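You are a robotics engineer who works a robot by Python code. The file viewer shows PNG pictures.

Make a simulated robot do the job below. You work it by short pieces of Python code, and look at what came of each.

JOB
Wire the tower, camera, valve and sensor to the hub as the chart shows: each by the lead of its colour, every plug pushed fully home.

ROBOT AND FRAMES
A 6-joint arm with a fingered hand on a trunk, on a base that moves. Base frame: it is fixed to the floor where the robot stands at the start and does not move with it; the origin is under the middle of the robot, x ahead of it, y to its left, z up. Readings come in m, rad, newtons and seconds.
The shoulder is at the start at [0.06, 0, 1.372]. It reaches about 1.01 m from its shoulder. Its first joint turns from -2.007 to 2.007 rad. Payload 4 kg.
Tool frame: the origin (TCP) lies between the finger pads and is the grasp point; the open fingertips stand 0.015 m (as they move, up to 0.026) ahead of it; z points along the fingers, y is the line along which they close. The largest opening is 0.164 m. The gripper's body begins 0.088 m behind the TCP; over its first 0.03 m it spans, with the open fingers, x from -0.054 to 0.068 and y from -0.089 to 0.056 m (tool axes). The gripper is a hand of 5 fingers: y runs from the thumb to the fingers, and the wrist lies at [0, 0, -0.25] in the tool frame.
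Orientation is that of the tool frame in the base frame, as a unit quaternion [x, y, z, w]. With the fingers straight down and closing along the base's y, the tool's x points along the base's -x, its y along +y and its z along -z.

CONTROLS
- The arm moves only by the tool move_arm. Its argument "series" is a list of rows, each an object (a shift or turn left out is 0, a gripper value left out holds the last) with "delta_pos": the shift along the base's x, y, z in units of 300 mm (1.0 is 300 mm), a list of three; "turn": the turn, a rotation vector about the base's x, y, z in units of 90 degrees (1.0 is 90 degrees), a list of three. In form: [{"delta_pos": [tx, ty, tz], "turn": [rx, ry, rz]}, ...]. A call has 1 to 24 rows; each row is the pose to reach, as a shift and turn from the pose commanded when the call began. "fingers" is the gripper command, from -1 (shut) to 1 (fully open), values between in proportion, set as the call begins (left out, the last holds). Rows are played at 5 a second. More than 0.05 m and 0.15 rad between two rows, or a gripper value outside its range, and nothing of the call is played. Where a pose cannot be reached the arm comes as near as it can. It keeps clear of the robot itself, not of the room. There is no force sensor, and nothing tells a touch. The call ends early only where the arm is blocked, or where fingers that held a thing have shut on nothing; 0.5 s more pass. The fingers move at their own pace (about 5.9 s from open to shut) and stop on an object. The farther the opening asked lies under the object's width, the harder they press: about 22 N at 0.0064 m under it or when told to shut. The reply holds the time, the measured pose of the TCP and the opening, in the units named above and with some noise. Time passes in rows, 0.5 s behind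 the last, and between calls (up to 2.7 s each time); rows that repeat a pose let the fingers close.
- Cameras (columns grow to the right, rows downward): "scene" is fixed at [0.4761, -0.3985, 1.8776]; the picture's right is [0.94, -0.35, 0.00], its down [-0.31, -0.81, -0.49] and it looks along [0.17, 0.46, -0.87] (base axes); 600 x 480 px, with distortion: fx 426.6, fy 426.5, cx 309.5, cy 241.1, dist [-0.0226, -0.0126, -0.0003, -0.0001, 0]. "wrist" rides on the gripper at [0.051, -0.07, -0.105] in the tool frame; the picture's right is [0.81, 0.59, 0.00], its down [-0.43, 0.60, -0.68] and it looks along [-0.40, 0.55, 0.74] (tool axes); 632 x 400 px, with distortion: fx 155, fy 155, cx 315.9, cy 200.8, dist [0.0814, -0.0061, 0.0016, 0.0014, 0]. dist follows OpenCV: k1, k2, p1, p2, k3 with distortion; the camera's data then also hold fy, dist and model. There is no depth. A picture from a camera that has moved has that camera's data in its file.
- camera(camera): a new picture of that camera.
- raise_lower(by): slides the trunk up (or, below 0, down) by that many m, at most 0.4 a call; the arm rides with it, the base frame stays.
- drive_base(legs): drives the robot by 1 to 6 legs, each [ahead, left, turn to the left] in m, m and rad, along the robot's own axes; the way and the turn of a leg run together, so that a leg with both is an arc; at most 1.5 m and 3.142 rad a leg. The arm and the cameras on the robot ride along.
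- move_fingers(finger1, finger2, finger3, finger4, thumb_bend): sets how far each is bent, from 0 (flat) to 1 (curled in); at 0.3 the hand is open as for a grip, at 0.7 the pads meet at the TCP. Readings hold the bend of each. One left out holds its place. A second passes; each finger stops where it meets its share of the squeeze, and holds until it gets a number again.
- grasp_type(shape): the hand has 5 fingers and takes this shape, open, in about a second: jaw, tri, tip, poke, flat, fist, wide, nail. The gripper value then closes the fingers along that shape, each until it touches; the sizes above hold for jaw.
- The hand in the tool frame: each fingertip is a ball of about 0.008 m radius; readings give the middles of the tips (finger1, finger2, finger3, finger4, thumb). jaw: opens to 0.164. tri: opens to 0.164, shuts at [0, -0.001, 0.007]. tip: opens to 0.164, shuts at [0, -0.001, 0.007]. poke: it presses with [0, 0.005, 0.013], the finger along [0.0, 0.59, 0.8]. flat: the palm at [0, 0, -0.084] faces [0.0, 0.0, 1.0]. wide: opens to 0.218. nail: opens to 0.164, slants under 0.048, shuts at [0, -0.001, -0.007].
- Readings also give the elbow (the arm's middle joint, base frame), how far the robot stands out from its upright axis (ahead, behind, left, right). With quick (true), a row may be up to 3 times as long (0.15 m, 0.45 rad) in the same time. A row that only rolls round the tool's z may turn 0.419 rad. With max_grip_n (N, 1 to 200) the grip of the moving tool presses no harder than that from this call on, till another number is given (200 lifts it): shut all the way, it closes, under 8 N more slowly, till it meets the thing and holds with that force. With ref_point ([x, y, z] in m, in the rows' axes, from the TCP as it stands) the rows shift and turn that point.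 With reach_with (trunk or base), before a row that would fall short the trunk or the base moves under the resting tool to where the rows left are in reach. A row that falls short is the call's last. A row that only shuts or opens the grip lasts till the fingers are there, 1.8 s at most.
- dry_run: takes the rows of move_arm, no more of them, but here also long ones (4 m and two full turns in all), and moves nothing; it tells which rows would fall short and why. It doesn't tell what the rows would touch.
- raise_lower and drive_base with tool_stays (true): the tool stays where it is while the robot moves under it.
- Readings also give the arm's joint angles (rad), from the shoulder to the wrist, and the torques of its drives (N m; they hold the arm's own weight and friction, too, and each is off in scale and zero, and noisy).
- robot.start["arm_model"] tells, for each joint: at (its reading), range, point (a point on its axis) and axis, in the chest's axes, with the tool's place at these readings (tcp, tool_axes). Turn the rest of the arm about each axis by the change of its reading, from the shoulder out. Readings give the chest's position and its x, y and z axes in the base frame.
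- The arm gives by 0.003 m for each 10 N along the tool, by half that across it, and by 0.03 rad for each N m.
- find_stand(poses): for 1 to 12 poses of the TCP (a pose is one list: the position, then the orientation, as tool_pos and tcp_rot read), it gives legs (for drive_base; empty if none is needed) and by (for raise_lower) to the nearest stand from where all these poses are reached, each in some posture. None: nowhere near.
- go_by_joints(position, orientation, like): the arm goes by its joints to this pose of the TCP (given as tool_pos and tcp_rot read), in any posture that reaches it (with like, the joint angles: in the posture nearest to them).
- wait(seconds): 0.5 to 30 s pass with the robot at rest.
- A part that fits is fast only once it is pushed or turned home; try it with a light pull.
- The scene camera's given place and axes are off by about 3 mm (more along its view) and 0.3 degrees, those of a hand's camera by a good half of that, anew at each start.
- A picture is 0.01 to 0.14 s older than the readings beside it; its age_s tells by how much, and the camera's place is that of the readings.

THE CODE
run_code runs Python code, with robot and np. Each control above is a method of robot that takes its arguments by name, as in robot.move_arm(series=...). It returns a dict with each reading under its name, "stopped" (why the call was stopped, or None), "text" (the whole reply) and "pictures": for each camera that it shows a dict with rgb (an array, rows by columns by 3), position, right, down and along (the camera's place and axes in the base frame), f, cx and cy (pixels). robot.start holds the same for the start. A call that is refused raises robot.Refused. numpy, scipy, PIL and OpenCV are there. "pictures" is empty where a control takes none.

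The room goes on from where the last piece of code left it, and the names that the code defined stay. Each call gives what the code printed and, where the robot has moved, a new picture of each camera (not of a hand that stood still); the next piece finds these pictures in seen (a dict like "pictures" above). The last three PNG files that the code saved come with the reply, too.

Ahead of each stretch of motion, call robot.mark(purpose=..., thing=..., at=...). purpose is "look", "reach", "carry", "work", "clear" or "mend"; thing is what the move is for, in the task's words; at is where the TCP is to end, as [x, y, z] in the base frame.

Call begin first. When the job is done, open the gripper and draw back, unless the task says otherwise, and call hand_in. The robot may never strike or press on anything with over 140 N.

Request:
begin()

```text
The code runs in /workdir/runs/start0.
time: 0.0
tool_pos: [0.4451, -0.2296, 1.2294]
tcp_rot: [0.0, 1.0, 0.0, -0.001]
gripper_width: 0.1638
shape: jaw
bend: [0.3, 0.3, 0.3, 0.3, 0.3]
fingertips: [[0.085, -0.0284, 0.0068], [0.0529, 0.0731, 0.0062], [-0.053, 0.0727, 0.0075], [-0.0849, -0.0274, 0.0073], [-0.0006, -0.09, 0.0069]]
joint angles: [0.541, 0.211, 0.0, 2.051, 0.0, 0.878, -2.112]
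joint torques: [-0.17, -15.07, 0.71, -9.32, -0.01, 0.05, -0.03]
elbow: [0.1562, -0.0603, 1.7073]
trunk travel left (down, up): [-0.9, 0.09]
robot x, y, heading: [-0.0009, 0.0032, 0.0]
stands out: [0.542, 0.308, 0.308, 0.33]
chest position: [0.0015, -0.0013, 1.3716]
chest axes: [[1.0, 0.0, -0.0009], [0.0, 1.0, -0.0001], [0.0009, 0.0001, 1.0]]
at 0 s; pictures: scene, wrist
```

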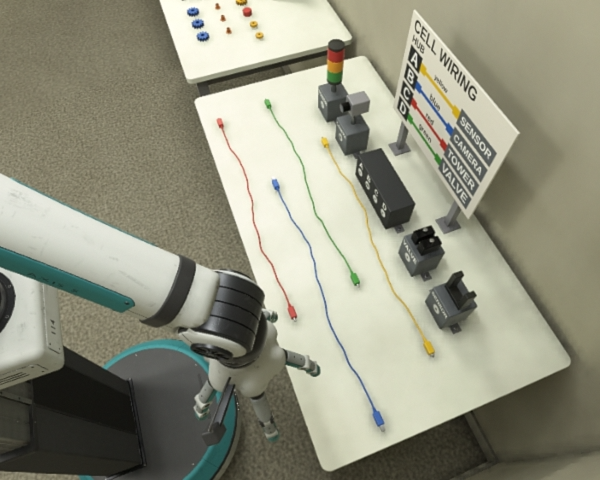

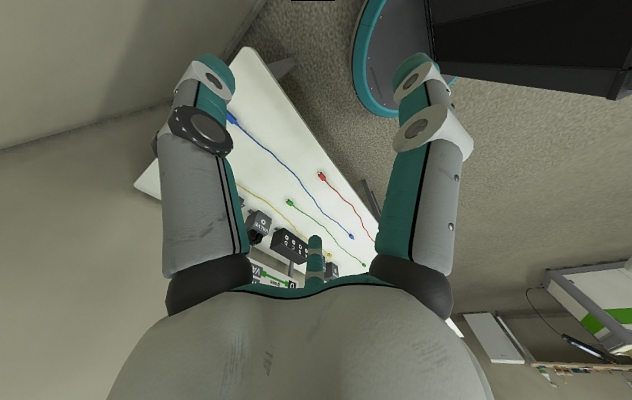

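```python
import cv2, json
from PIL import Image
s=robot.start
for k,v in s.items():
    if k not in('pictures','text'): print(k,v)
for c,p in s['pictures'].items():
    print(c,{k:v for k,v in p.items() if k!='rgb'})
def crop(p,x0,y0,x1,y1,sc,name):
    im=p['rgb'] if isinstance(p,dict) else p
    c=cv2.resize(np.ascontiguousarray(im[y0:y1,x0:x1]),None,fx=sc,fy=sc,interpolation=cv2.INTER_CUBIC)
    Image.fromarray(np.clip(c,0,255).astype(np.uint8)).save(name)
S0=s['pictures']['scene']
crop(S0,380,0,530,230,5,'a.png')
crop(S0,300,30,490,350,4,'b.png')
crop(S0,190,80,460,450,3,'c.png')
```

```text
stopped None
time 0.0
tool_pos [0.4451, -0.2296, 1.2294]
tcp_rot [0.0, 1.0, 0.0, -0.001]
gripper_width 0.1638
shape jaw
bend [0.3, 0.3, 0.3, 0.3, 0.3]
fingertips [[0.085, -0.0284, 0.0068], [0.0529, 0.0731, 0.0062], [-0.053, 0.0727, 0.0075], [-0.0849, -0.0274, 0.0073], [-0.0006, -0.09, 0.0069]]
joint angles [0.541, 0.211, 0.0, 2.051, 0.0, 0.878, -2.112]
joint torques [-0.17, -15.07, 0.71, -9.32, -0.01, 0.05, -0.03]
elbow [0.1562, -0.0603, 1.7073]
trunk travel left (down, up) [-0.9, 0.09]
robot x, y, heading [-0.0009, 0.0032, 0.0]
stands out [0.542, 0.308, 0.308, 0.33]
chest position [0.0015, -0.0013, 1.3716]
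chest axes [[1.0, 0.0, -0.0009], [0.0, 1.0, -0.0001], [0.0009, 0.0001, 1.0]]
arm_model {'at': [0.5414, 0.21188, 0.0, 2.05163, -0.00017, 0.87808, -2.1122], 'range': [[-1.95477, 1.95477], [-0.31416, 2.70526], [0.0, 0.0], [0.03491, 2.56563], [-2.86234, 2.86234], [-1.41372, 1.41372], [-3.00197, 3.00197]], 'point': [[0.0588, -0.0001, -0.0996], [0.0587, -0.0001, 0.0004], [0.0777, -0.0116, 0.1039], [0.1546, -0.058, 0.3372], [0.2613, -0.1221, 0.2846], [0.4427, -0.2311, 0.1093], [0.4428, -0.2312, 0.0393]], 'axis': [[0.0009, 0.0001, -1.0], [0.5154, 0.857, 0.0006], [0.0, 0.0, 0.0], [0.5154, 0.857, 0.0006], [0.6601, -0.3966, -0.638], [0.5153, 0.857, 0.0004], [0.0009, 0.0, -1.0]], 'slides': [False, False, False, False, False, False, False], 'tcp': [0.443, -0.2312, -0.1408], 'tool_axes': [[-1.0, 0.0, -0.0009], [0.0, 1.0, 0.0], [0.0009, 0.0, -1.0]]}
scene {'position': array([ 0.4761, -0.3985,  1.8776]), 'right': array([ 0.9361, -0.3516,  0.    ]), 'down': array([-0.3056, -0.8135, -0.4948]), 'along': array([ 0.174 ,  0.4632, -0.869 ]), 'f': 426.6, 'cx': 309.5, 'cy': 241.1, 'fy': 426.5, 'dist': array([-0.0226, -0.0126, -0.0003, -0.0001,  0.    ]), 'model': 'radial', 'age_s': 0.045}
wrist {'position': array([ 0.3944, -0.3021,  1.3346]), 'right': array([-8.090e-01,  5.879e-01,  7.000e-04]), 'down': array([0.4329, 0.595 , 0.6772]), 'along': array([ 0.3976,  0.5481, -0.7358]), 'f': 155.0, 'cx': 315.9, 'cy': 200.8, 'fy': 155.0, 'dist': array([ 0.0814, -0.0061,  0.0016,  0.0014,  0.    ]), 'model': 'radial', 'age_s': 0.03}
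at 0 s; pictures: a.png, b.png, c.png
```

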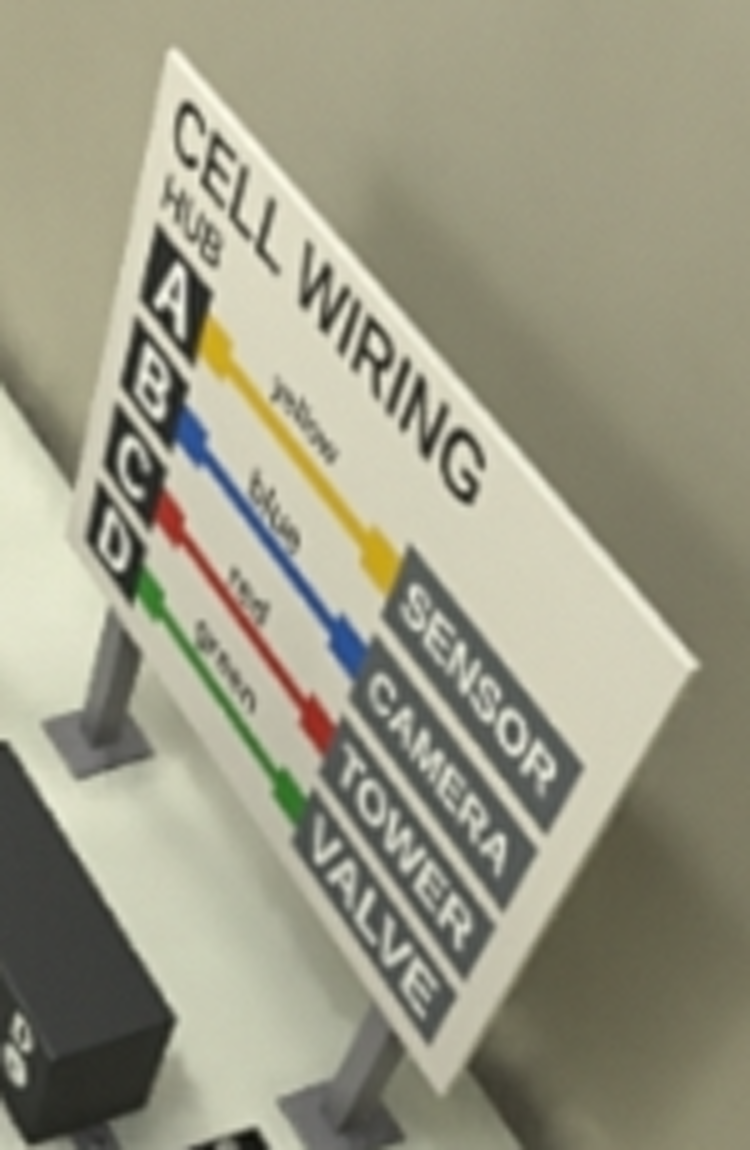

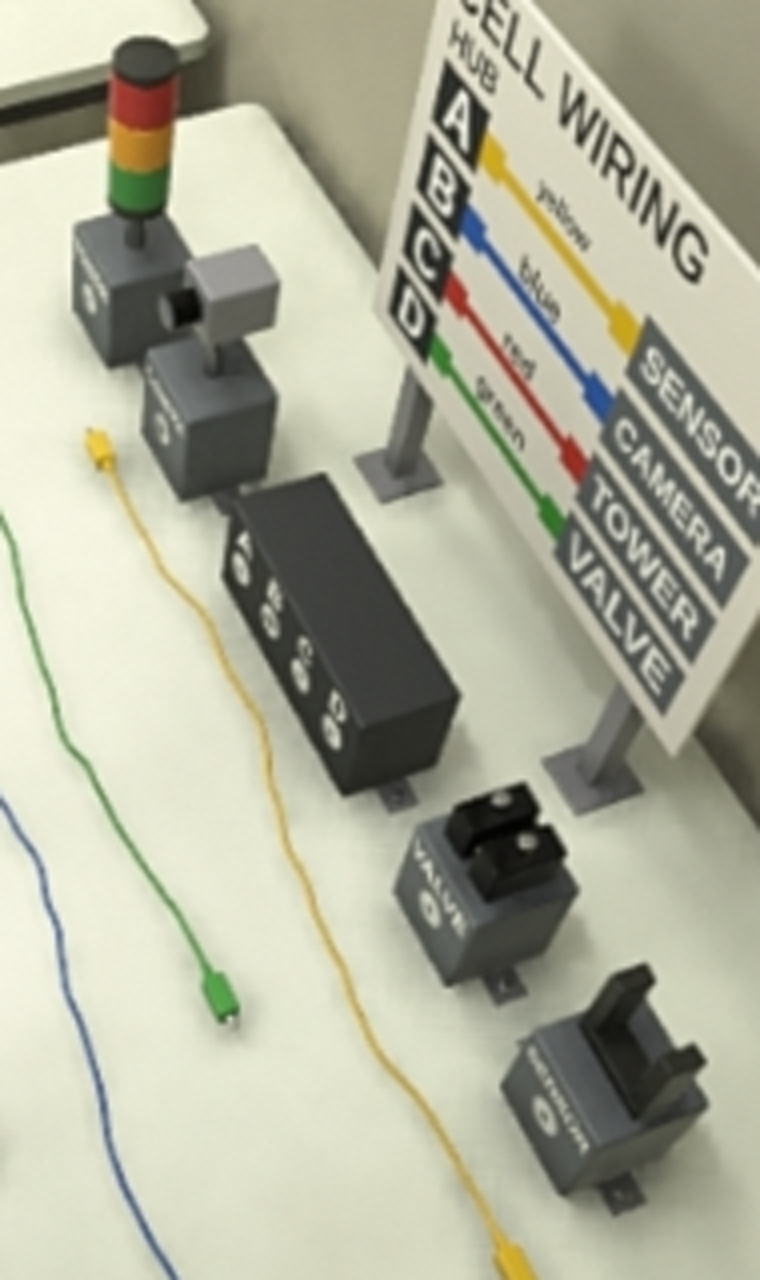

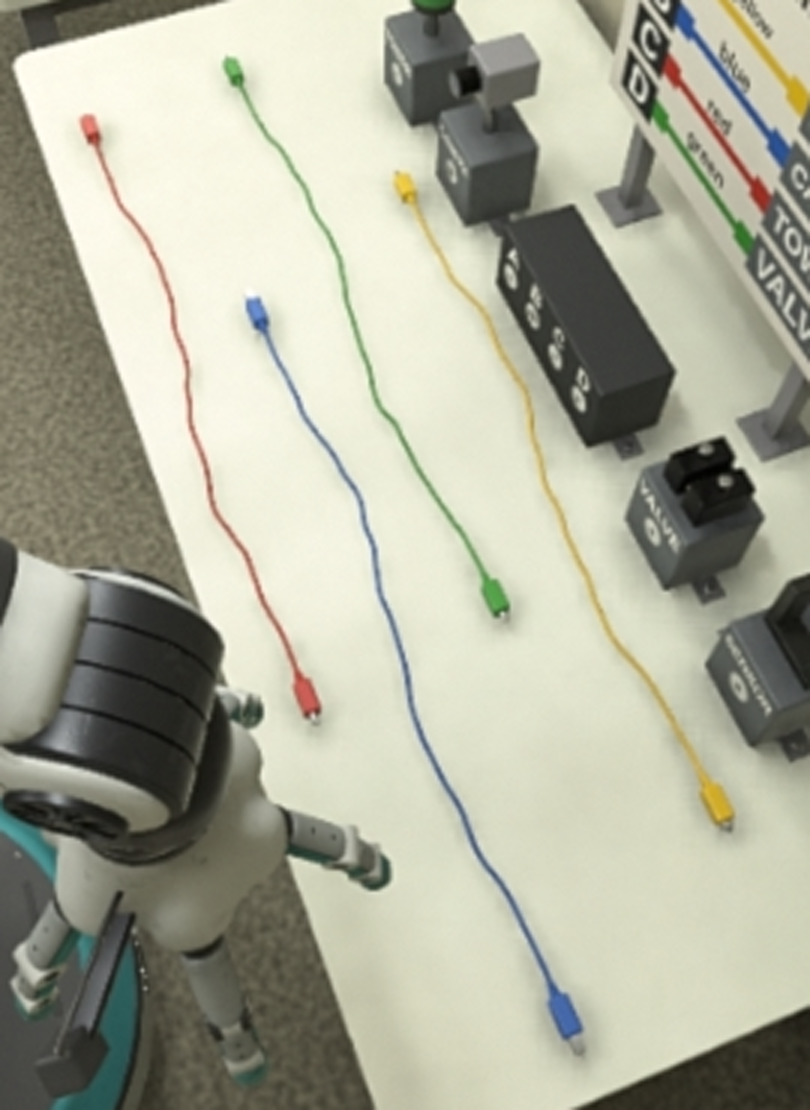

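```python
from scipy.spatial.transform import Rotation as Rot
from scipy.optimize import least_squares
np.set_printoptions(precision=4,suppress=True,linewidth=150)
def Kof(p): return np.array([[p['f'],0,p['cx']],[0,p.get('fy',p['f']),p['cy']],[0,0,1.]])
def Rc(p):
    M=np.array([p['right'],p['down'],p['along']],float); u,_,vt=np.linalg.svd(M); return u@vt
def ray(p,uv):
    n=cv2.undistortPointsIter(np.array([[uv]],float),Kof(p),np.array(p['dist'],float),None,None,(3,100,1e-9))[0,0]
    d=Rc(p).T@np.array([n[0],n[1],1]); return np.array(p['position'],float),d/np.linalg.norm(d)
def proj(p,X):
    X=np.atleast_2d(np.array(X,float)); c=(X-p['position'])@Rc(p).T
    return cv2.projectPoints(c,np.zeros(3),np.zeros(3),Kof(p),np.array(p['dist'],float))[0][:,0]
def onplane(p,uv,z,ax=2):
    o,d=ray(p,uv); return o+d*(z-o[ax])/d[ax]
def tri(obs):
    A=np.zeros((3,3));b=np.zeros(3);rs=[]
    for p,uv in obs:
        o,d=ray(p,uv);M=np.eye(3)-np.outer(d,d);A+=M;b+=M@o;rs.append((o,M))
    X=np.linalg.solve(A,b); return X,[round(float(np.linalg.norm(M@(X-o))),4) for o,M in rs]
def avg(cam,n=8):
    rs=[robot.camera(camera=cam) for _ in range(n)]
    ps=[r['pictures'][cam] for r in rs]
    p=dict(ps[0]); p['rgb']=np.mean([q['rgb'].astype(np.float32) for q in ps],0)
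    for k in('position','right','down','along'): p[k]=np.mean([q[k] for q in ps],0)
    p['rs']=rs
    return p
S=avg('scene',12);W=avg('wrist',12)
print(S['rs'][-1]['text'])
print([r['pictures']['wrist']['position'] for r in W['rs']])
crop(W,200,90,400,300,6,'a.png')
crop(S,340,140,490,340,7,'b.png')
crop(S,200,30,380,200,7,'c.png')
```

```text
taken
[array([ 0.3944, -0.3021,  1.3346]), array([ 0.3944, -0.3021,  1.3346]), array([ 0.3944, -0.3021,  1.3346]), array([ 0.3944, -0.3021,  1.3346]), array([ 0.3944, -0.3021,  1.3346]), array([ 0.3944, -0.3021,  1.3346]), array([ 0.3944, -0.3021,  1.3346]), array([ 0.3944, -0.3021,  1.3346]), array([ 0.3944, -0.3021,  1.3346]), array([ 0.3944, -0.3021,  1.3346]), array([ 0.3944, -0.3021,  1.3346]), array([ 0.3944, -0.3021,  1.3346])]
at 0 s; pictures: a.png, b.png, c.png
```

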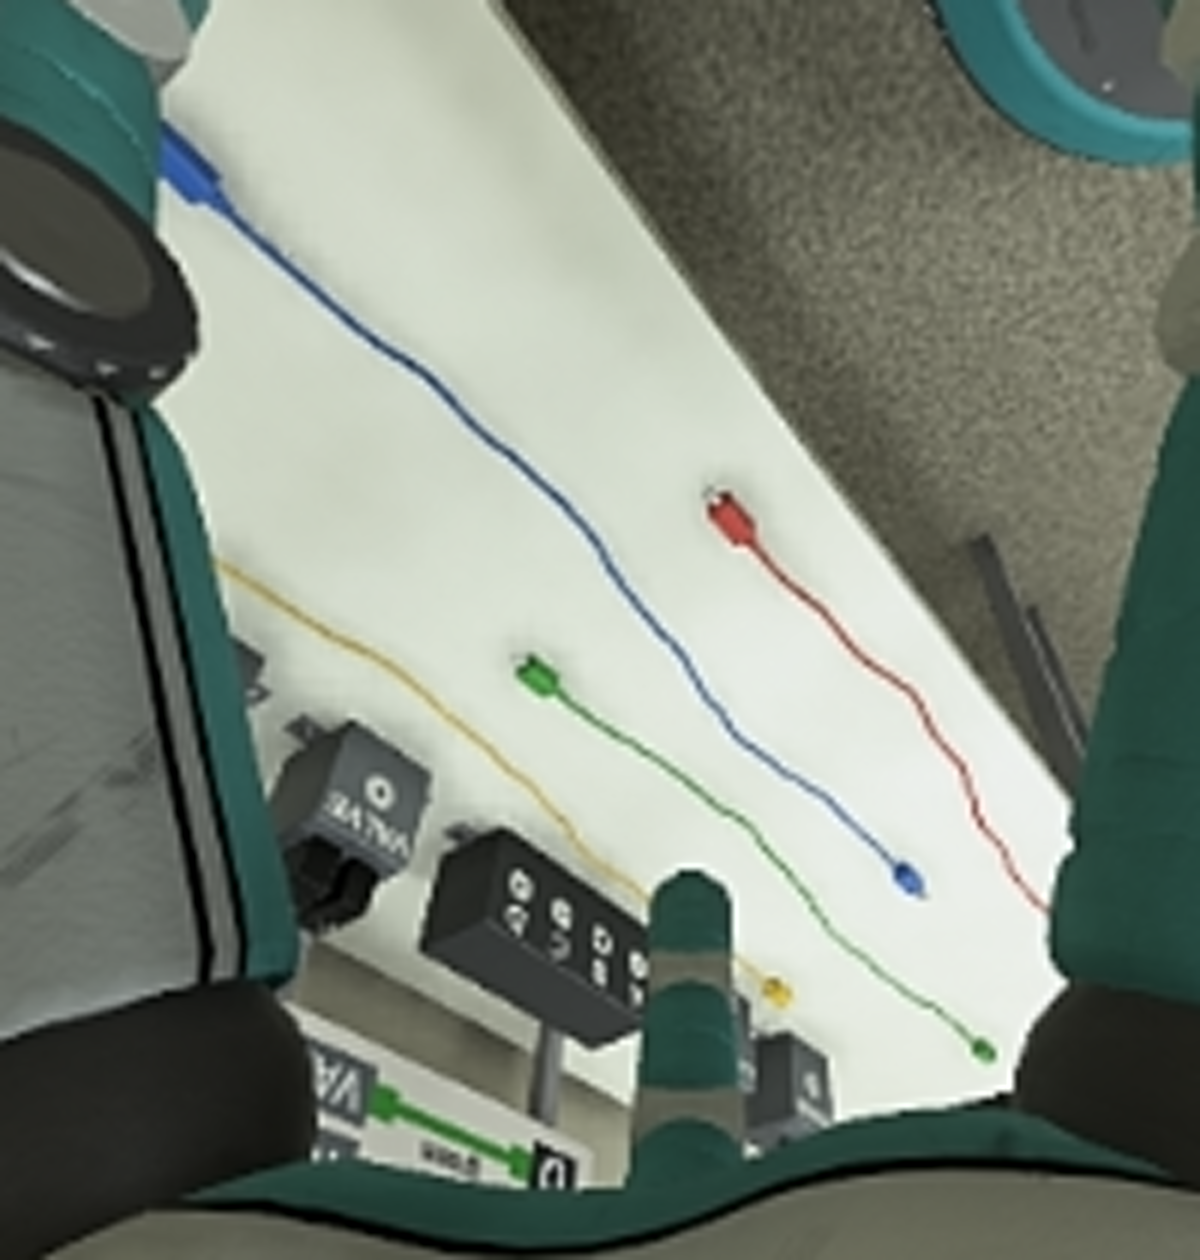

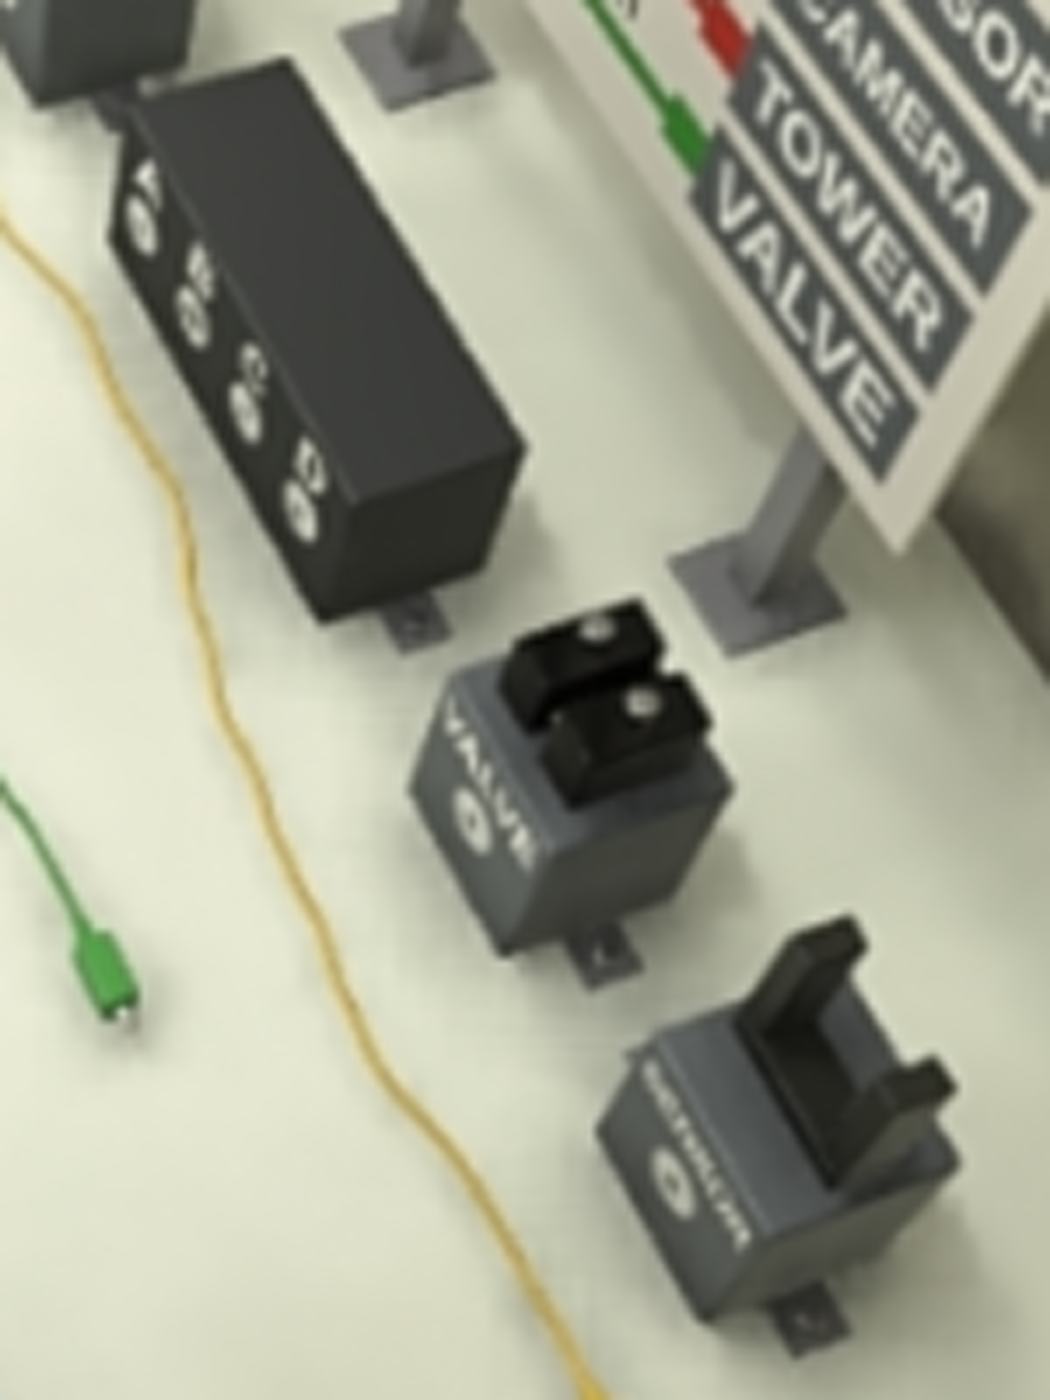

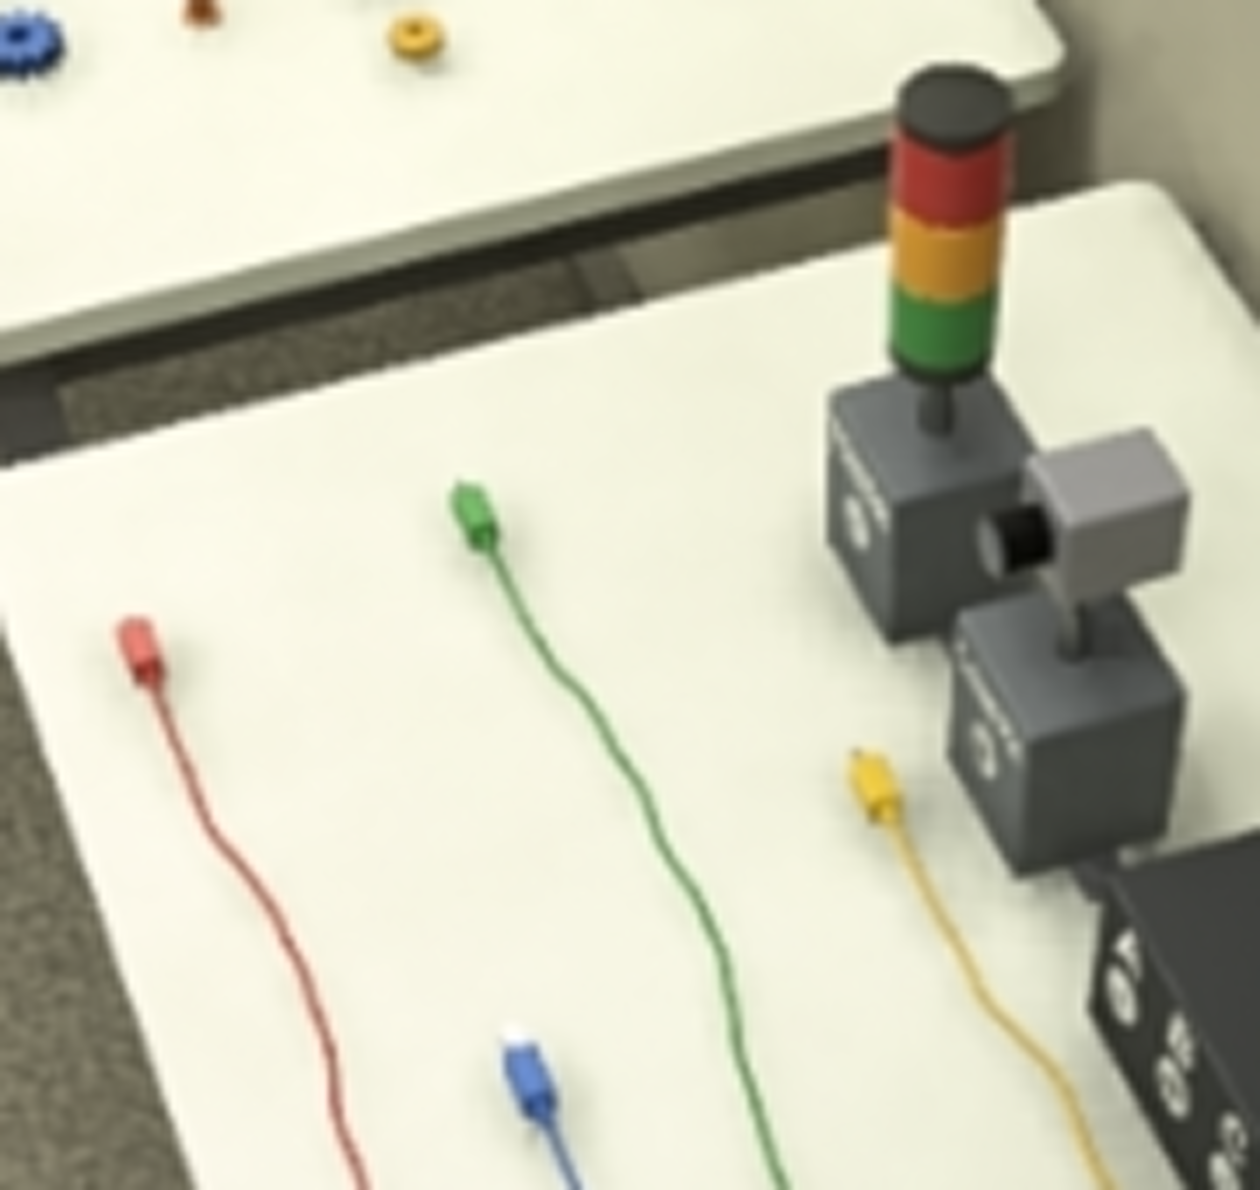

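```python
def cp(x0,y0,sc): return lambda X,Y:(x0+(X+.5)/sc-.5,y0+(Y+.5)/sc-.5)
w=cp(200,90,6); b=cp(340,140,7); c=cp(200,30,7); d=cp(190,80,3)
pts={'green near':(b(106,975),w(537,675)),'red near':(d(306,696),w(730,518)),'blue far':(c(529,1078),w(907,879)),'green far':(c(473,515),w(984,1050)),'yellow far':(c(874,785),w(776,991)),
'valve':(b(473,822),w(379,790)),'D':(b(300,511),w(519,884)),'C':(b(244,411),w(561,912)),'B':(b(192,317),w(601,939)),'A':(b(141,228),w(640,963)),'tower':(c(857,520),w(813,1085)),
'hub corner bot':(b(322,623),w(499,827)),'hub top':(b(356,503),w(489,915)),'hub top back':(b(525,443),w(420,946)),'valve bot':(b(503,955),w(352,720))}
for k,(a_,b_) in pts.items(): print(k,*tri([(S,a_),(W,b_)]))
print(tri([(S,(327,470)),(W,(246,46))]))
```

```text
green near [ 0.754  -0.0007  0.8487] [0.0011, 0.0011]
red near [ 0.5682 -0.0266  0.8446] [0.0011, 0.0011]
blue far [0.6547 0.3695 0.853 ] [0.0, 0.0]
green far [0.7373 0.7057 0.8505] [0.0005, 0.0005]
yellow far [0.8573 0.4753 0.848 ] [0.0019, 0.0019]
valve [ 0.897  -0.0069  0.8878] [0.0012, 0.0012]
D [0.8966 0.1414 0.8881] [0.0017, 0.0017]
C [0.8966 0.1935 0.8875] [0.0019, 0.0019]
B [0.896  0.2447 0.888 ] [0.001, 0.001]
A [0.8951 0.2969 0.8866] [0.0003, 0.0003]
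tower [0.8951 0.599  0.8878] [0.0005, 0.0005]
hub corner bot [0.8985 0.111  0.8482] [0.0018, 0.0018]
hub top [0.9013 0.1182 0.9262] [0.0002, 0.0002]
hub top back [0.9751 0.1181 0.927 ] [0.0016, 0.0016]
valve bot [ 0.9002 -0.0446  0.8439] [0.0011, 0.0011]
(array([ 0.5178, -0.3925,  0.8381]), [0.0023, 0.0023])
at 0 s; pictures: none, as the robot has not moved
```

```python
def ortho(p,O,ex,ey,nx,ny,res,name=None,grid=None):
    i,j=np.meshgrid(np.arange(nx),np.arange(ny))
    X=np.array(O)+res*(i[...,None]*np.array(ex)+j[...,None]*np.array(ey))
    cc=(X.reshape(-1,3)-p['position'])@Rc(p).T
    x=cc[:,0]/cc[:,2];y=cc[:,1]/cc[:,2];r2=x*x+y*y;k1,k2,p1,p2,k3=p['dist']
    rr=1+k1*r2+k2*r2*r2
    u=p['f']*(x*rr+2*p1*x*y+p2*(r2+2*x*x))+p['cx'];v=p['fy']*(y*rr+p1*(r2+2*y*y)+2*p2*x*y)+p['cy']
    bad=(cc[:,2]<=0)|(r2>7);u[bad]=-10
    im=cv2.remap(p['rgb'].astype(np.float32),u.reshape(ny,nx).astype(np.float32),v.reshape(ny,nx).astype(np.float32),cv2.INTER_CUBIC)
    im=np.clip(im,0,255).astype(np.uint8)
    if name: Image.fromarray(im).save(name)
    return im
def top(p,x0,x1,y0,y1,z,res,name=None,g=0.05):
    im=ortho(p,[x1,y1,z],[0,-1,0],[-1,0,0],int(round((y1-y0)/res)),int(round((x1-x0)/res)),res).copy()
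    if g:
        for y in np.arange(np.ceil(y0/g)*g,y1,g):
            u=int(round((y1-y)/res));cv2.putText(im,'%.2f'%y,(u-14,10),0,0.35,(255,0,255),1)
            for x in np.arange(np.ceil(x0/g)*g,x1,g):
                v=int(round((x1-x)/res));cv2.drawMarker(im,(u,v),(255,0,255),0,5,1)
        for x in np.arange(np.ceil(x0/g)*g,x1,g):
            v=int(round((x1-x)/res));cv2.putText(im,'%.2f'%x,(0,v+4),0,0.35,(255,0,255),1)
    if name: Image.fromarray(im).save(name)
    return im
top(S,0.45,1.25,-0.45,0.9,0.85,0.001,'a.png')
pl={'rF':c(141,650),'gF':c(473,515),'yF':c(874,785),'bF':c(529,1078),'rN':d(306,696),'gN':b(106,975),'yN':d(716,803),'bN':d(565,1015)}
ims=[]
for k,v in pl.items():
    X=onplane(S,v,0.85);print(k,X)
    ims.append(top(S,X[0]-.04,X[0]+.04,X[1]-.05,X[1]+.05,0.85,0.00025,g=0.02))
Image.fromarray(np.vstack([np.hstack(ims[:4]),np.hstack(ims[4:])])).save('b.png')
for k,v in {'sensor':b(672,1184),'valve':b(473,822),'D':b(300,511),'C':b(244,411),'B':b(192,317),'A':b(141,228),'cam':c(984,753),'tower':c(857,520)}.items(): print(k,onplane(S,v,0.888))
```

```text
rF [0.5628 0.676  0.85  ]
gF [0.737  0.7066 0.85  ]
yF [0.8553 0.4751 0.85  ]
bF [0.6552 0.3717 0.85  ]
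rN [ 0.5671 -0.0276  0.85  ]
gN [ 0.7532 -0.0002  0.85  ]
yN [ 0.848  -0.2313  0.85  ]
bN [ 0.665  -0.3343  0.85  ]
sensor [ 0.8968 -0.1587  0.888 ]
valve [ 0.8966 -0.0057  0.888 ]
D [0.8959 0.1431 0.888 ]
C [0.8956 0.195  0.888 ]
B [0.8955 0.2456 0.888 ]
A [0.8947 0.2957 0.888 ]
cam [0.8939 0.4433 0.888 ]
tower [0.8946 0.5992 0.888 ]
at 0 s; pictures: a.png, b.png
```

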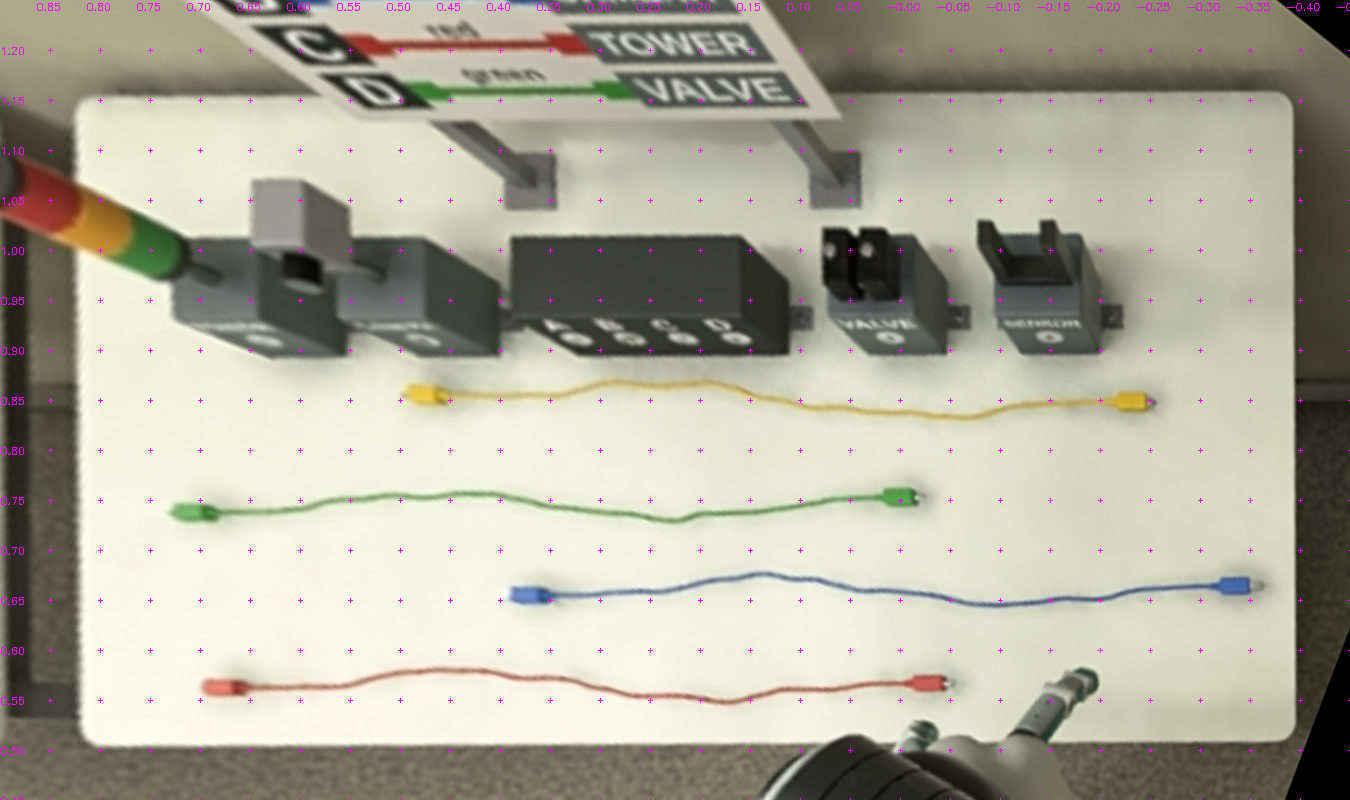

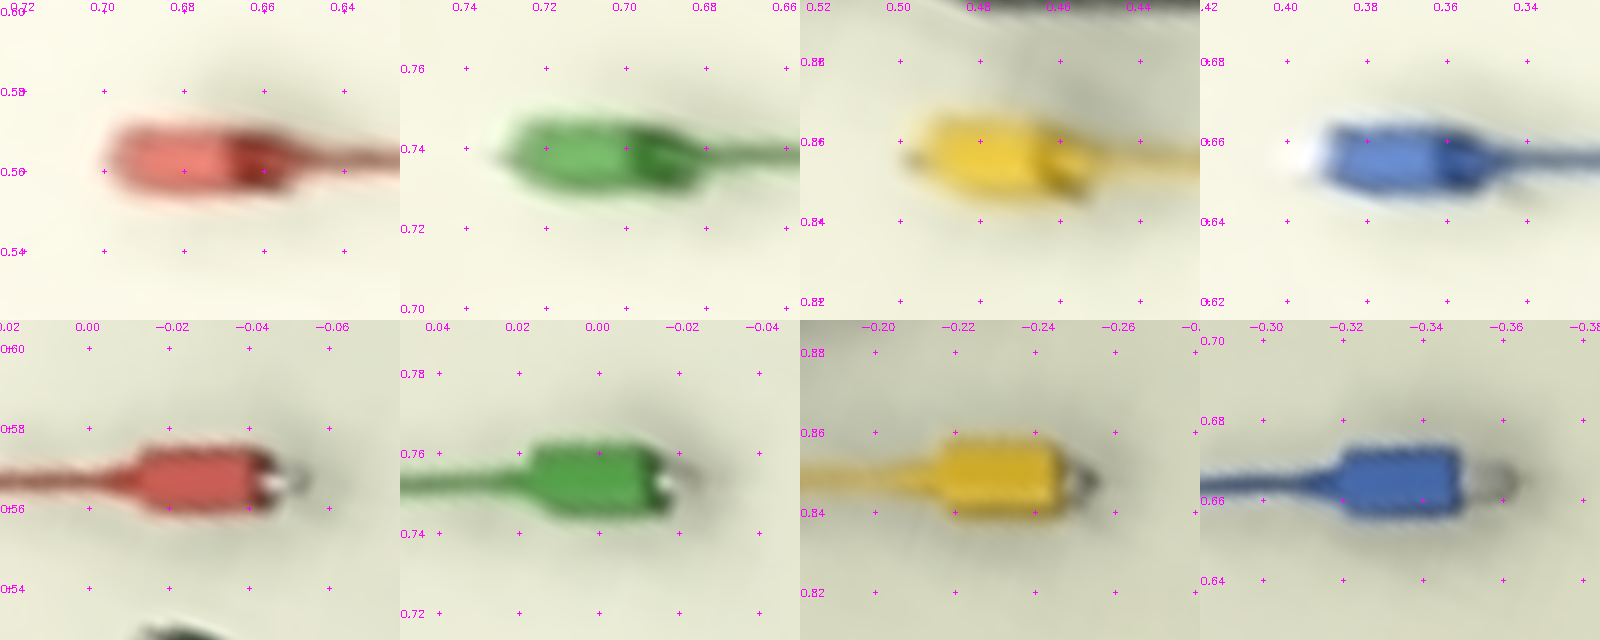

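```python
crop(S,180,290,340,460,7,'a.png')
am=s['arm_model'];AT=np.array(am['at']);PT=np.array(am['point']);AX=np.array(am['axis']);RG=np.array(am['range'])
def fk(q,allp=False):
    R=np.eye(3);t=np.zeros(3);P=[]
    for i in range(7):
        P.append(R@PT[i]+t)
        if i==2: continue
        Ri=Rot.from_rotvec(AX[i]/np.linalg.norm(AX[i])*(q[i]-AT[i])).as_matrix()
        t=t+R@(PT[i]-Ri@PT[i]);R=R@Ri
    o=(R@np.array(am['tcp'])+t,R@np.array(am['tool_axes']).T)
    return o+(P,) if allp else o
J=[0,1,3,4,5,6]
def ik(p,R,chest,q0):
    def f(x):
        q=np.zeros(7);q[J]=x;a,B=fk(q);return np.r_[a+chest-p,0.3*Rot.from_matrix(B@R.T).as_rotvec()]
    r=least_squares(f,np.clip(np.array(q0)[J],RG[J,0]+1e-3,RG[J,1]-1e-3),bounds=(RG[J,0],RG[J,1]))
    q=np.zeros(7);q[J]=r.x;return q,np.linalg.norm(r.fun)
print(np.linalg.norm(PT[3]-PT[1]),np.linalg.norm(PT[5]-PT[3]))
# device tops
print('tower top',onplane(S,c(955,100),0.599,1),'lamp bottom',onplane(S,c(941,345),0.599,1),'edge',onplane(S,c(892,200),0.605,1))
print('lens front',onplane(S,c(990,545),0.443,1),'head corners',onplane(S,c(1070,525),0.423,1),onplane(S,c(1188,493),0.423,1),onplane(S,c(1066,605),0.423,1),onplane(S,c(1030,460),0.463,1))
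print('valve',onplane(S,b(570,806),0.926),onplane(S,b(500,680),0.926),onplane(S,b(590,760),-0.03,1))
print('sensor',onplane(S,b(838,1188),0.926),onplane(S,b(738,1020),0.926),onplane(S,b(905,1110),-0.19,1))
print('chart',onplane(S,(519,133),1.06,0),onplane(S,(414,9),1.06,0),onplane(S,(468,219),1.06,0))
ortho(S,[0.8955,0.68,1.12],[0,-1,0],[0,0,-1],1500,500,0.0006,'b.png');
```

```text
0.35494148813572074 0.4060832796360865
tower top [0.932  0.599  1.0997] lamp bottom [0.9323 0.599  0.9771] edge [0.9083 0.605  1.0541]
lens front [0.8882 0.443  1.0107] head corners [0.9132 0.423  1.0305] [0.9651 0.423  1.0307] [0.9155 0.423  0.9868] [0.9129 0.463  1.0306]
valve [ 0.9163 -0.0274  0.926 ] [0.9169 0.0286 0.926 ] [ 0.912  -0.03    0.9678]
sensor [ 0.9325 -0.1891  0.926 ] [ 0.9314 -0.1228  0.926 ] [ 0.9307 -0.19    0.9991]
chart [1.06   0.0069 1.2717] [1.06   0.4397 1.2695] [1.06   0.0071 0.9639]
at 0 s; pictures: a.png, b.png
```

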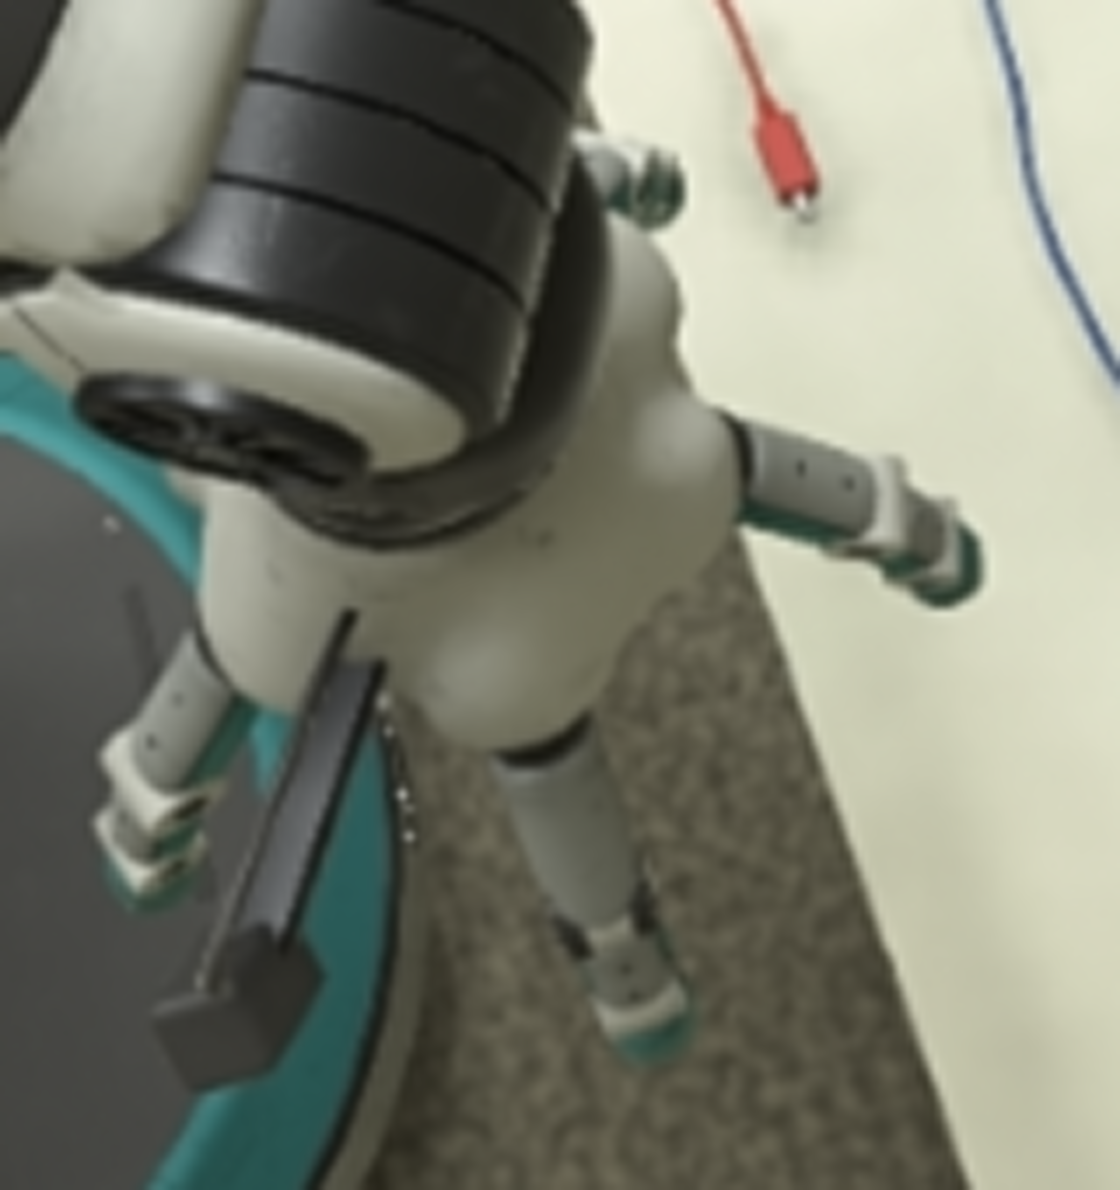

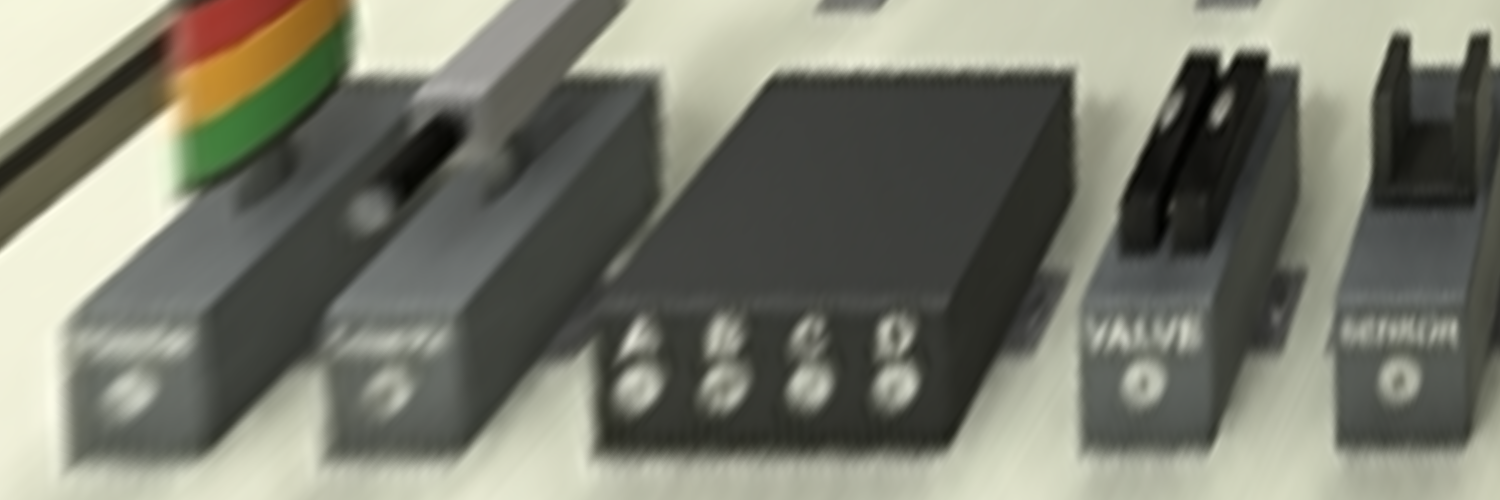

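```python
D=np.radians
def gR(yaw,tilt,roll=0,fa=-54):
    a=np.array([np.cos(D(yaw)),np.sin(D(yaw)),0]);u=np.array([0,0,1.]);t=D(tilt)
    z=a*np.sin(t)-u*np.cos(t);f=a*np.cos(t)+u*np.sin(t)
    Wm=np.c_[f,np.cross(z,f),z];ft=np.array([np.cos(D(fa)),np.sin(D(fa)),0]);T=np.c_[ft,np.cross([0,0,1],ft),[0,0,1]]
    return Rot.from_rotvec(a*D(roll)).as_matrix()@Wm@T.T
PL={'rF':(.563,.676,90),'gF':(.737,.707,90),'yF':(.855,.475,90),'bF':(.655,.372,90),'rN':(.567,-.028,-90),'gN':(.753,0,-90),'yN':(.848,-.231,-90),'bN':(.665,-.334,-90)}
SK={'sensor':-.159,'valve':-.006,'D':.143,'C':.194,'B':.245,'A':.296,'camera':.443,'tower':.599}
for chest in ([.12,.2,1.2],[.12,.2,1.05],[.12,.2,1.37]):
    print(chest)
    for k,(x,y,yw) in list(PL.items())+[(k,(.88,y,0)) for k,y in SK.items()]:
        out=[]
        for q0 in ([0,.8,0,1.5,1,.5,2],[0,.8,0,1.5,-1,.5,2],[0,.8,0,1.5,1,-.5,1],[0,.8,0,1.5,-1,-.5,-2],[0,.8,0,1.5,-1,.5,-2]):
            q,e=ik(np.array([x,y,.86 if yw else .89]),gR(yw,45),np.array(chest),q0)
            if e<1e-3 and not any(np.abs(q-o).max()<.05 for o in out): out.append(q)
        print(' ',k,[np.round(o[J],2).tolist() for o in out])
```

```text
[0.12, 0.2, 1.2]
  rF [[-0.66, 0.88, 1.87, 1.8, 0.61, -0.07]]
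  gF [[-0.53, 1.17, 1.2, 1.21, 0.71, 0.53], [-0.53, 1.17, 1.2, -1.93, -0.71, -2.61]]
  yF [[-0.14, 1.27, 1.0, 0.97, 1.01, 0.48], [-0.14, 1.27, 1.0, -2.17, -1.01, -2.66]]
  bF [[0.01, 0.87, 1.91, 1.22, 0.85, -0.13]]
  rN [[0.13, 0.77, 2.17, 1.64, -0.78, 2.23], [0.13, 0.77, 2.17, -1.5, 0.78, -0.91]]
  gN [[0.04, 1.02, 1.54, 2.05, -0.92, 1.75], [0.04, 1.02, 1.55, -1.09, 0.92, -1.39]]
  yN [[0.36, 1.4, 0.74, 2.18, -0.94, 1.15], [0.36, 1.4, 0.74, -0.96, 0.94, -1.99]]
  bN [[0.63, 1.07, 1.42, 1.73, -0.62, 1.51], [0.63, 1.07, 1.42, -1.41, 0.62, -1.63]]
  sensor [[0.6, 1.08, 1.31, 1.41, 0.42, 0.66], [0.6, 1.08, 1.31, -1.73, -0.42, -2.48]]
  valve [[0.37, 0.93, 1.62, 2.1, 0.3, 0.12]]
  D [[0.11, 0.87, 1.76, -0.28, -0.28, 2.71]]
  C [[0.01, 0.86, 1.77, -0.03, -0.28, 2.53]]
  B [[-0.09, 0.87, 1.76, 0.22, -0.28, 2.36]]
  A [[-0.18, 0.88, 1.74, 0.48, -0.28, 2.18], [-0.18, 0.88, 1.74, -2.66, 0.28, -0.96]]
  camera [[-0.43, 0.96, 1.56, 1.22, -0.32, 1.62], [-0.43, 0.96, 1.56, -1.92, 0.32, -1.52]]
  tower [[-0.65, 1.14, 1.18, 1.88, -0.47, 1.1], [-0.65, 1.14, 1.18, -1.27, 0.47, -2.04]]
[0.12, 0.2, 1.05]
  rF [[-0.66, 0.53, 1.96, 1.43, 0.6, 0.38], [-0.66, 0.53, 1.96, -1.72, -0.6, -2.76]]
  gF [[-0.53, 0.89, 1.31, 1.04, 0.79, 0.77], [-0.53, 0.89, 1.31, -2.11, -0.79, -2.37]]
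  yF [[-0.14, 0.99, 1.12, 0.9, 1.1, 0.63], [-0.14, 0.99, 1.12, -2.24, -1.1, -2.51]]
  bF [[0.01, 0.51, 2.0, 1.03, 0.97, 0.17], [0.01, 0.51, 2.0, -2.11, -0.97, -2.97]]
  rN [[0.13, 0.35, 2.27, 1.94, -0.85, 1.8], [0.13, 0.35, 2.27, -1.2, 0.85, -1.34]]
  gN [[0.04, 0.71, 1.64, 2.17, -1.03, 1.53], [0.04, 0.71, 1.64, -0.97, 1.03, -1.61]]
  yN [[0.36, 1.11, 0.9, 2.25, -1.02, 1.03], [0.36, 1.11, 0.9, -0.89, 1.02, -2.11]]
  bN [[0.63, 0.78, 1.52, 1.99, -0.67, 1.19], [0.63, 0.78, 1.52, -1.15, 0.67, -1.95]]
  sensor [[0.6, 0.81, 1.37, 1.02, 0.49, 1.1], [0.6, 0.81, 1.37, -2.12, -0.49, -2.04]]
  valve [[0.37, 0.63, 1.68, 1.29, 0.27, 0.96], [0.37, 0.63, 1.68, -1.85, -0.27, -2.18]]
  D [[0.11, 0.55, 1.82, 1.74, 0.08, 0.7], [0.11, 0.55, 1.82, -1.4, -0.08, -2.45]]
  C [[0.01, 0.55, 1.83, -0.36, -0.02, 2.86], [0.01, 0.55, 1.83, 2.76, 0.02, -0.26]]
  B [[-0.09, 0.55, 1.82, 1.32, -0.06, 1.26], [-0.09, 0.55, 1.82, -1.83, 0.06, -1.88]]
  A [[-0.18, 0.57, 1.8, 1.58, -0.13, 1.06], [-0.18, 0.57, 1.8, -1.57, 0.13, -2.07]]
  camera [[-0.43, 0.67, 1.62, 1.92, -0.32, 0.89], [-0.43, 0.67, 1.63, -1.22, 0.32, -2.25]]
  tower [[-0.65, 0.87, 1.25, 2.19, -0.55, 0.74], [-0.65, 0.87, 1.26, -0.95, 0.55, -2.4]]
[0.12, 0.2, 1.37]
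  rF [[-0.66, 1.32, 1.58, 1.99, 0.66, -0.31]]
  gF [[-0.53, 1.63, 0.79, 1.25, 0.7, 0.48], [-0.53, 1.63, 0.79, -1.89, -0.7, -2.66]]
  yF [[-0.14, 1.87, 0.29, 0.92, 1.07, 0.59], [-0.14, 1.88, 0.28, -2.22, -1.08, -2.55]]
  bF [[0.01, 1.31, 1.61, 1.35, 0.81, -0.33]]
  rN [[0.13, 1.26, 1.87, 1.45, -0.78, 2.5], [0.13, 1.26, 1.87, -1.69, 0.78, -0.64]]
  gN [[0.04, 1.44, 1.23, 1.97, -0.87, 1.87], [0.04, 1.44, 1.23, -1.17, 0.87, -1.27]]
  yN []
  bN [[0.63, 1.5, 1.08, 1.61, -0.61, 1.66], [0.63, 1.5, 1.08, -1.53, 0.61, -1.48]]
  sensor [[0.6, 1.49, 0.98, 1.62, 0.41, 0.44], [0.6, 1.49, 0.99, -1.52, -0.41, -2.71]]
  valve [[0.37, 1.34, 1.35, 2.4, 0.39, -0.2], [0.37, 1.34, 1.35, -0.74, -0.39, 2.94]]
  D [[0.11, 1.29, 1.5, -0.18, -0.43, 2.6]]
  C [[0.01, 1.28, 1.51, -0.02, -0.44, 2.52]]
  B [[-0.09, 1.29, 1.5, 0.15, -0.43, 2.44]]
  A [[-0.18, 1.3, 1.48, 0.32, -0.42, 2.35], [-0.18, 1.3, 1.48, -2.83, 0.42, -0.79]]
  camera [[-0.43, 1.36, 1.29, 0.91, -0.39, 1.96], [-0.43, 1.36, 1.29, -2.24, 0.39, -1.18]]
  tower [[-0.65, 1.57, 0.82, 1.75, -0.45, 1.24], [-0.65, 1.56, 0.82, -1.39, 0.45, -1.9]]
at 0 s; pictures: none, as the robot has not moved
```

```python
LOG=[]
def show(r,keys=('stopped','time','tool_pos','tcp_rot','bend','fingertips','joint angles')):
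    LOG.append(r)
    print({k:r.get(k) for k in keys})
robot.mark(purpose='reach',thing='yellow lead: plug for the sensor',at=[0.848,-0.231,0.86])
r=robot.move_fingers(finger1=0,thumb_bend=0,finger3=1,finger2=0.55,finger4=0.55);show(r)
print(r['text'])
```

```text
{'stopped': None, 'time': 2.0, 'tool_pos': [0.4437, -0.2319, 1.2304], 'tcp_rot': [0.0, 1.0, 0.0, -0.001], 'bend': [0.0, 0.54, 0.68, 0.53, 0.0], 'fingertips': [[0.1115, -0.0355, -0.0111], [0.0242, 0.0331, 0.0079], [-0.0083, 0.0125, 0.0032], [-0.0396, -0.0125, 0.0087], [-0.0005, -0.1192, -0.0124]], 'joint angles': [0.541, 0.209, 0.0, 2.054, -0.002, 0.88, -2.112]}
time: 2.0
tool_pos: [0.4437, -0.2319, 1.2304]
tcp_rot: [0.0, 1.0, 0.0, -0.001]
gripper_width: 0.1238
shape: fingers
bend: [0.0, 0.54, 0.68, 0.53, 0.0]
fingertips: [[0.1115, -0.0355, -0.0111], [0.0242, 0.0331, 0.0079], [-0.0083, 0.0125, 0.0032], [-0.0396, -0.0125, 0.0087], [-0.0005, -0.1192, -0.0124]]
joint angles: [0.541, 0.209, 0.0, 2.054, -0.002, 0.88, -2.112]
joint torques: [0.34, -15.14, 0.68, -9.52, -0.01, 0.15, -0.09]
elbow: [0.1553, -0.0547, 1.7075]
trunk travel left (down, up): [-0.9, 0.09]
robot x, y, heading: [-0.0009, 0.0032, 0.0]
stands out: [0.521, 0.308, 0.308, 0.36]
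chest position: [0.0014, -0.0012, 1.3716]
chest axes: [[1.0, 0.0, -0.0009], [0.0, 1.0, -0.0001], [0.0009, 0.0001, 1.0]]
at 2 s; pictures: scene, wrist
```

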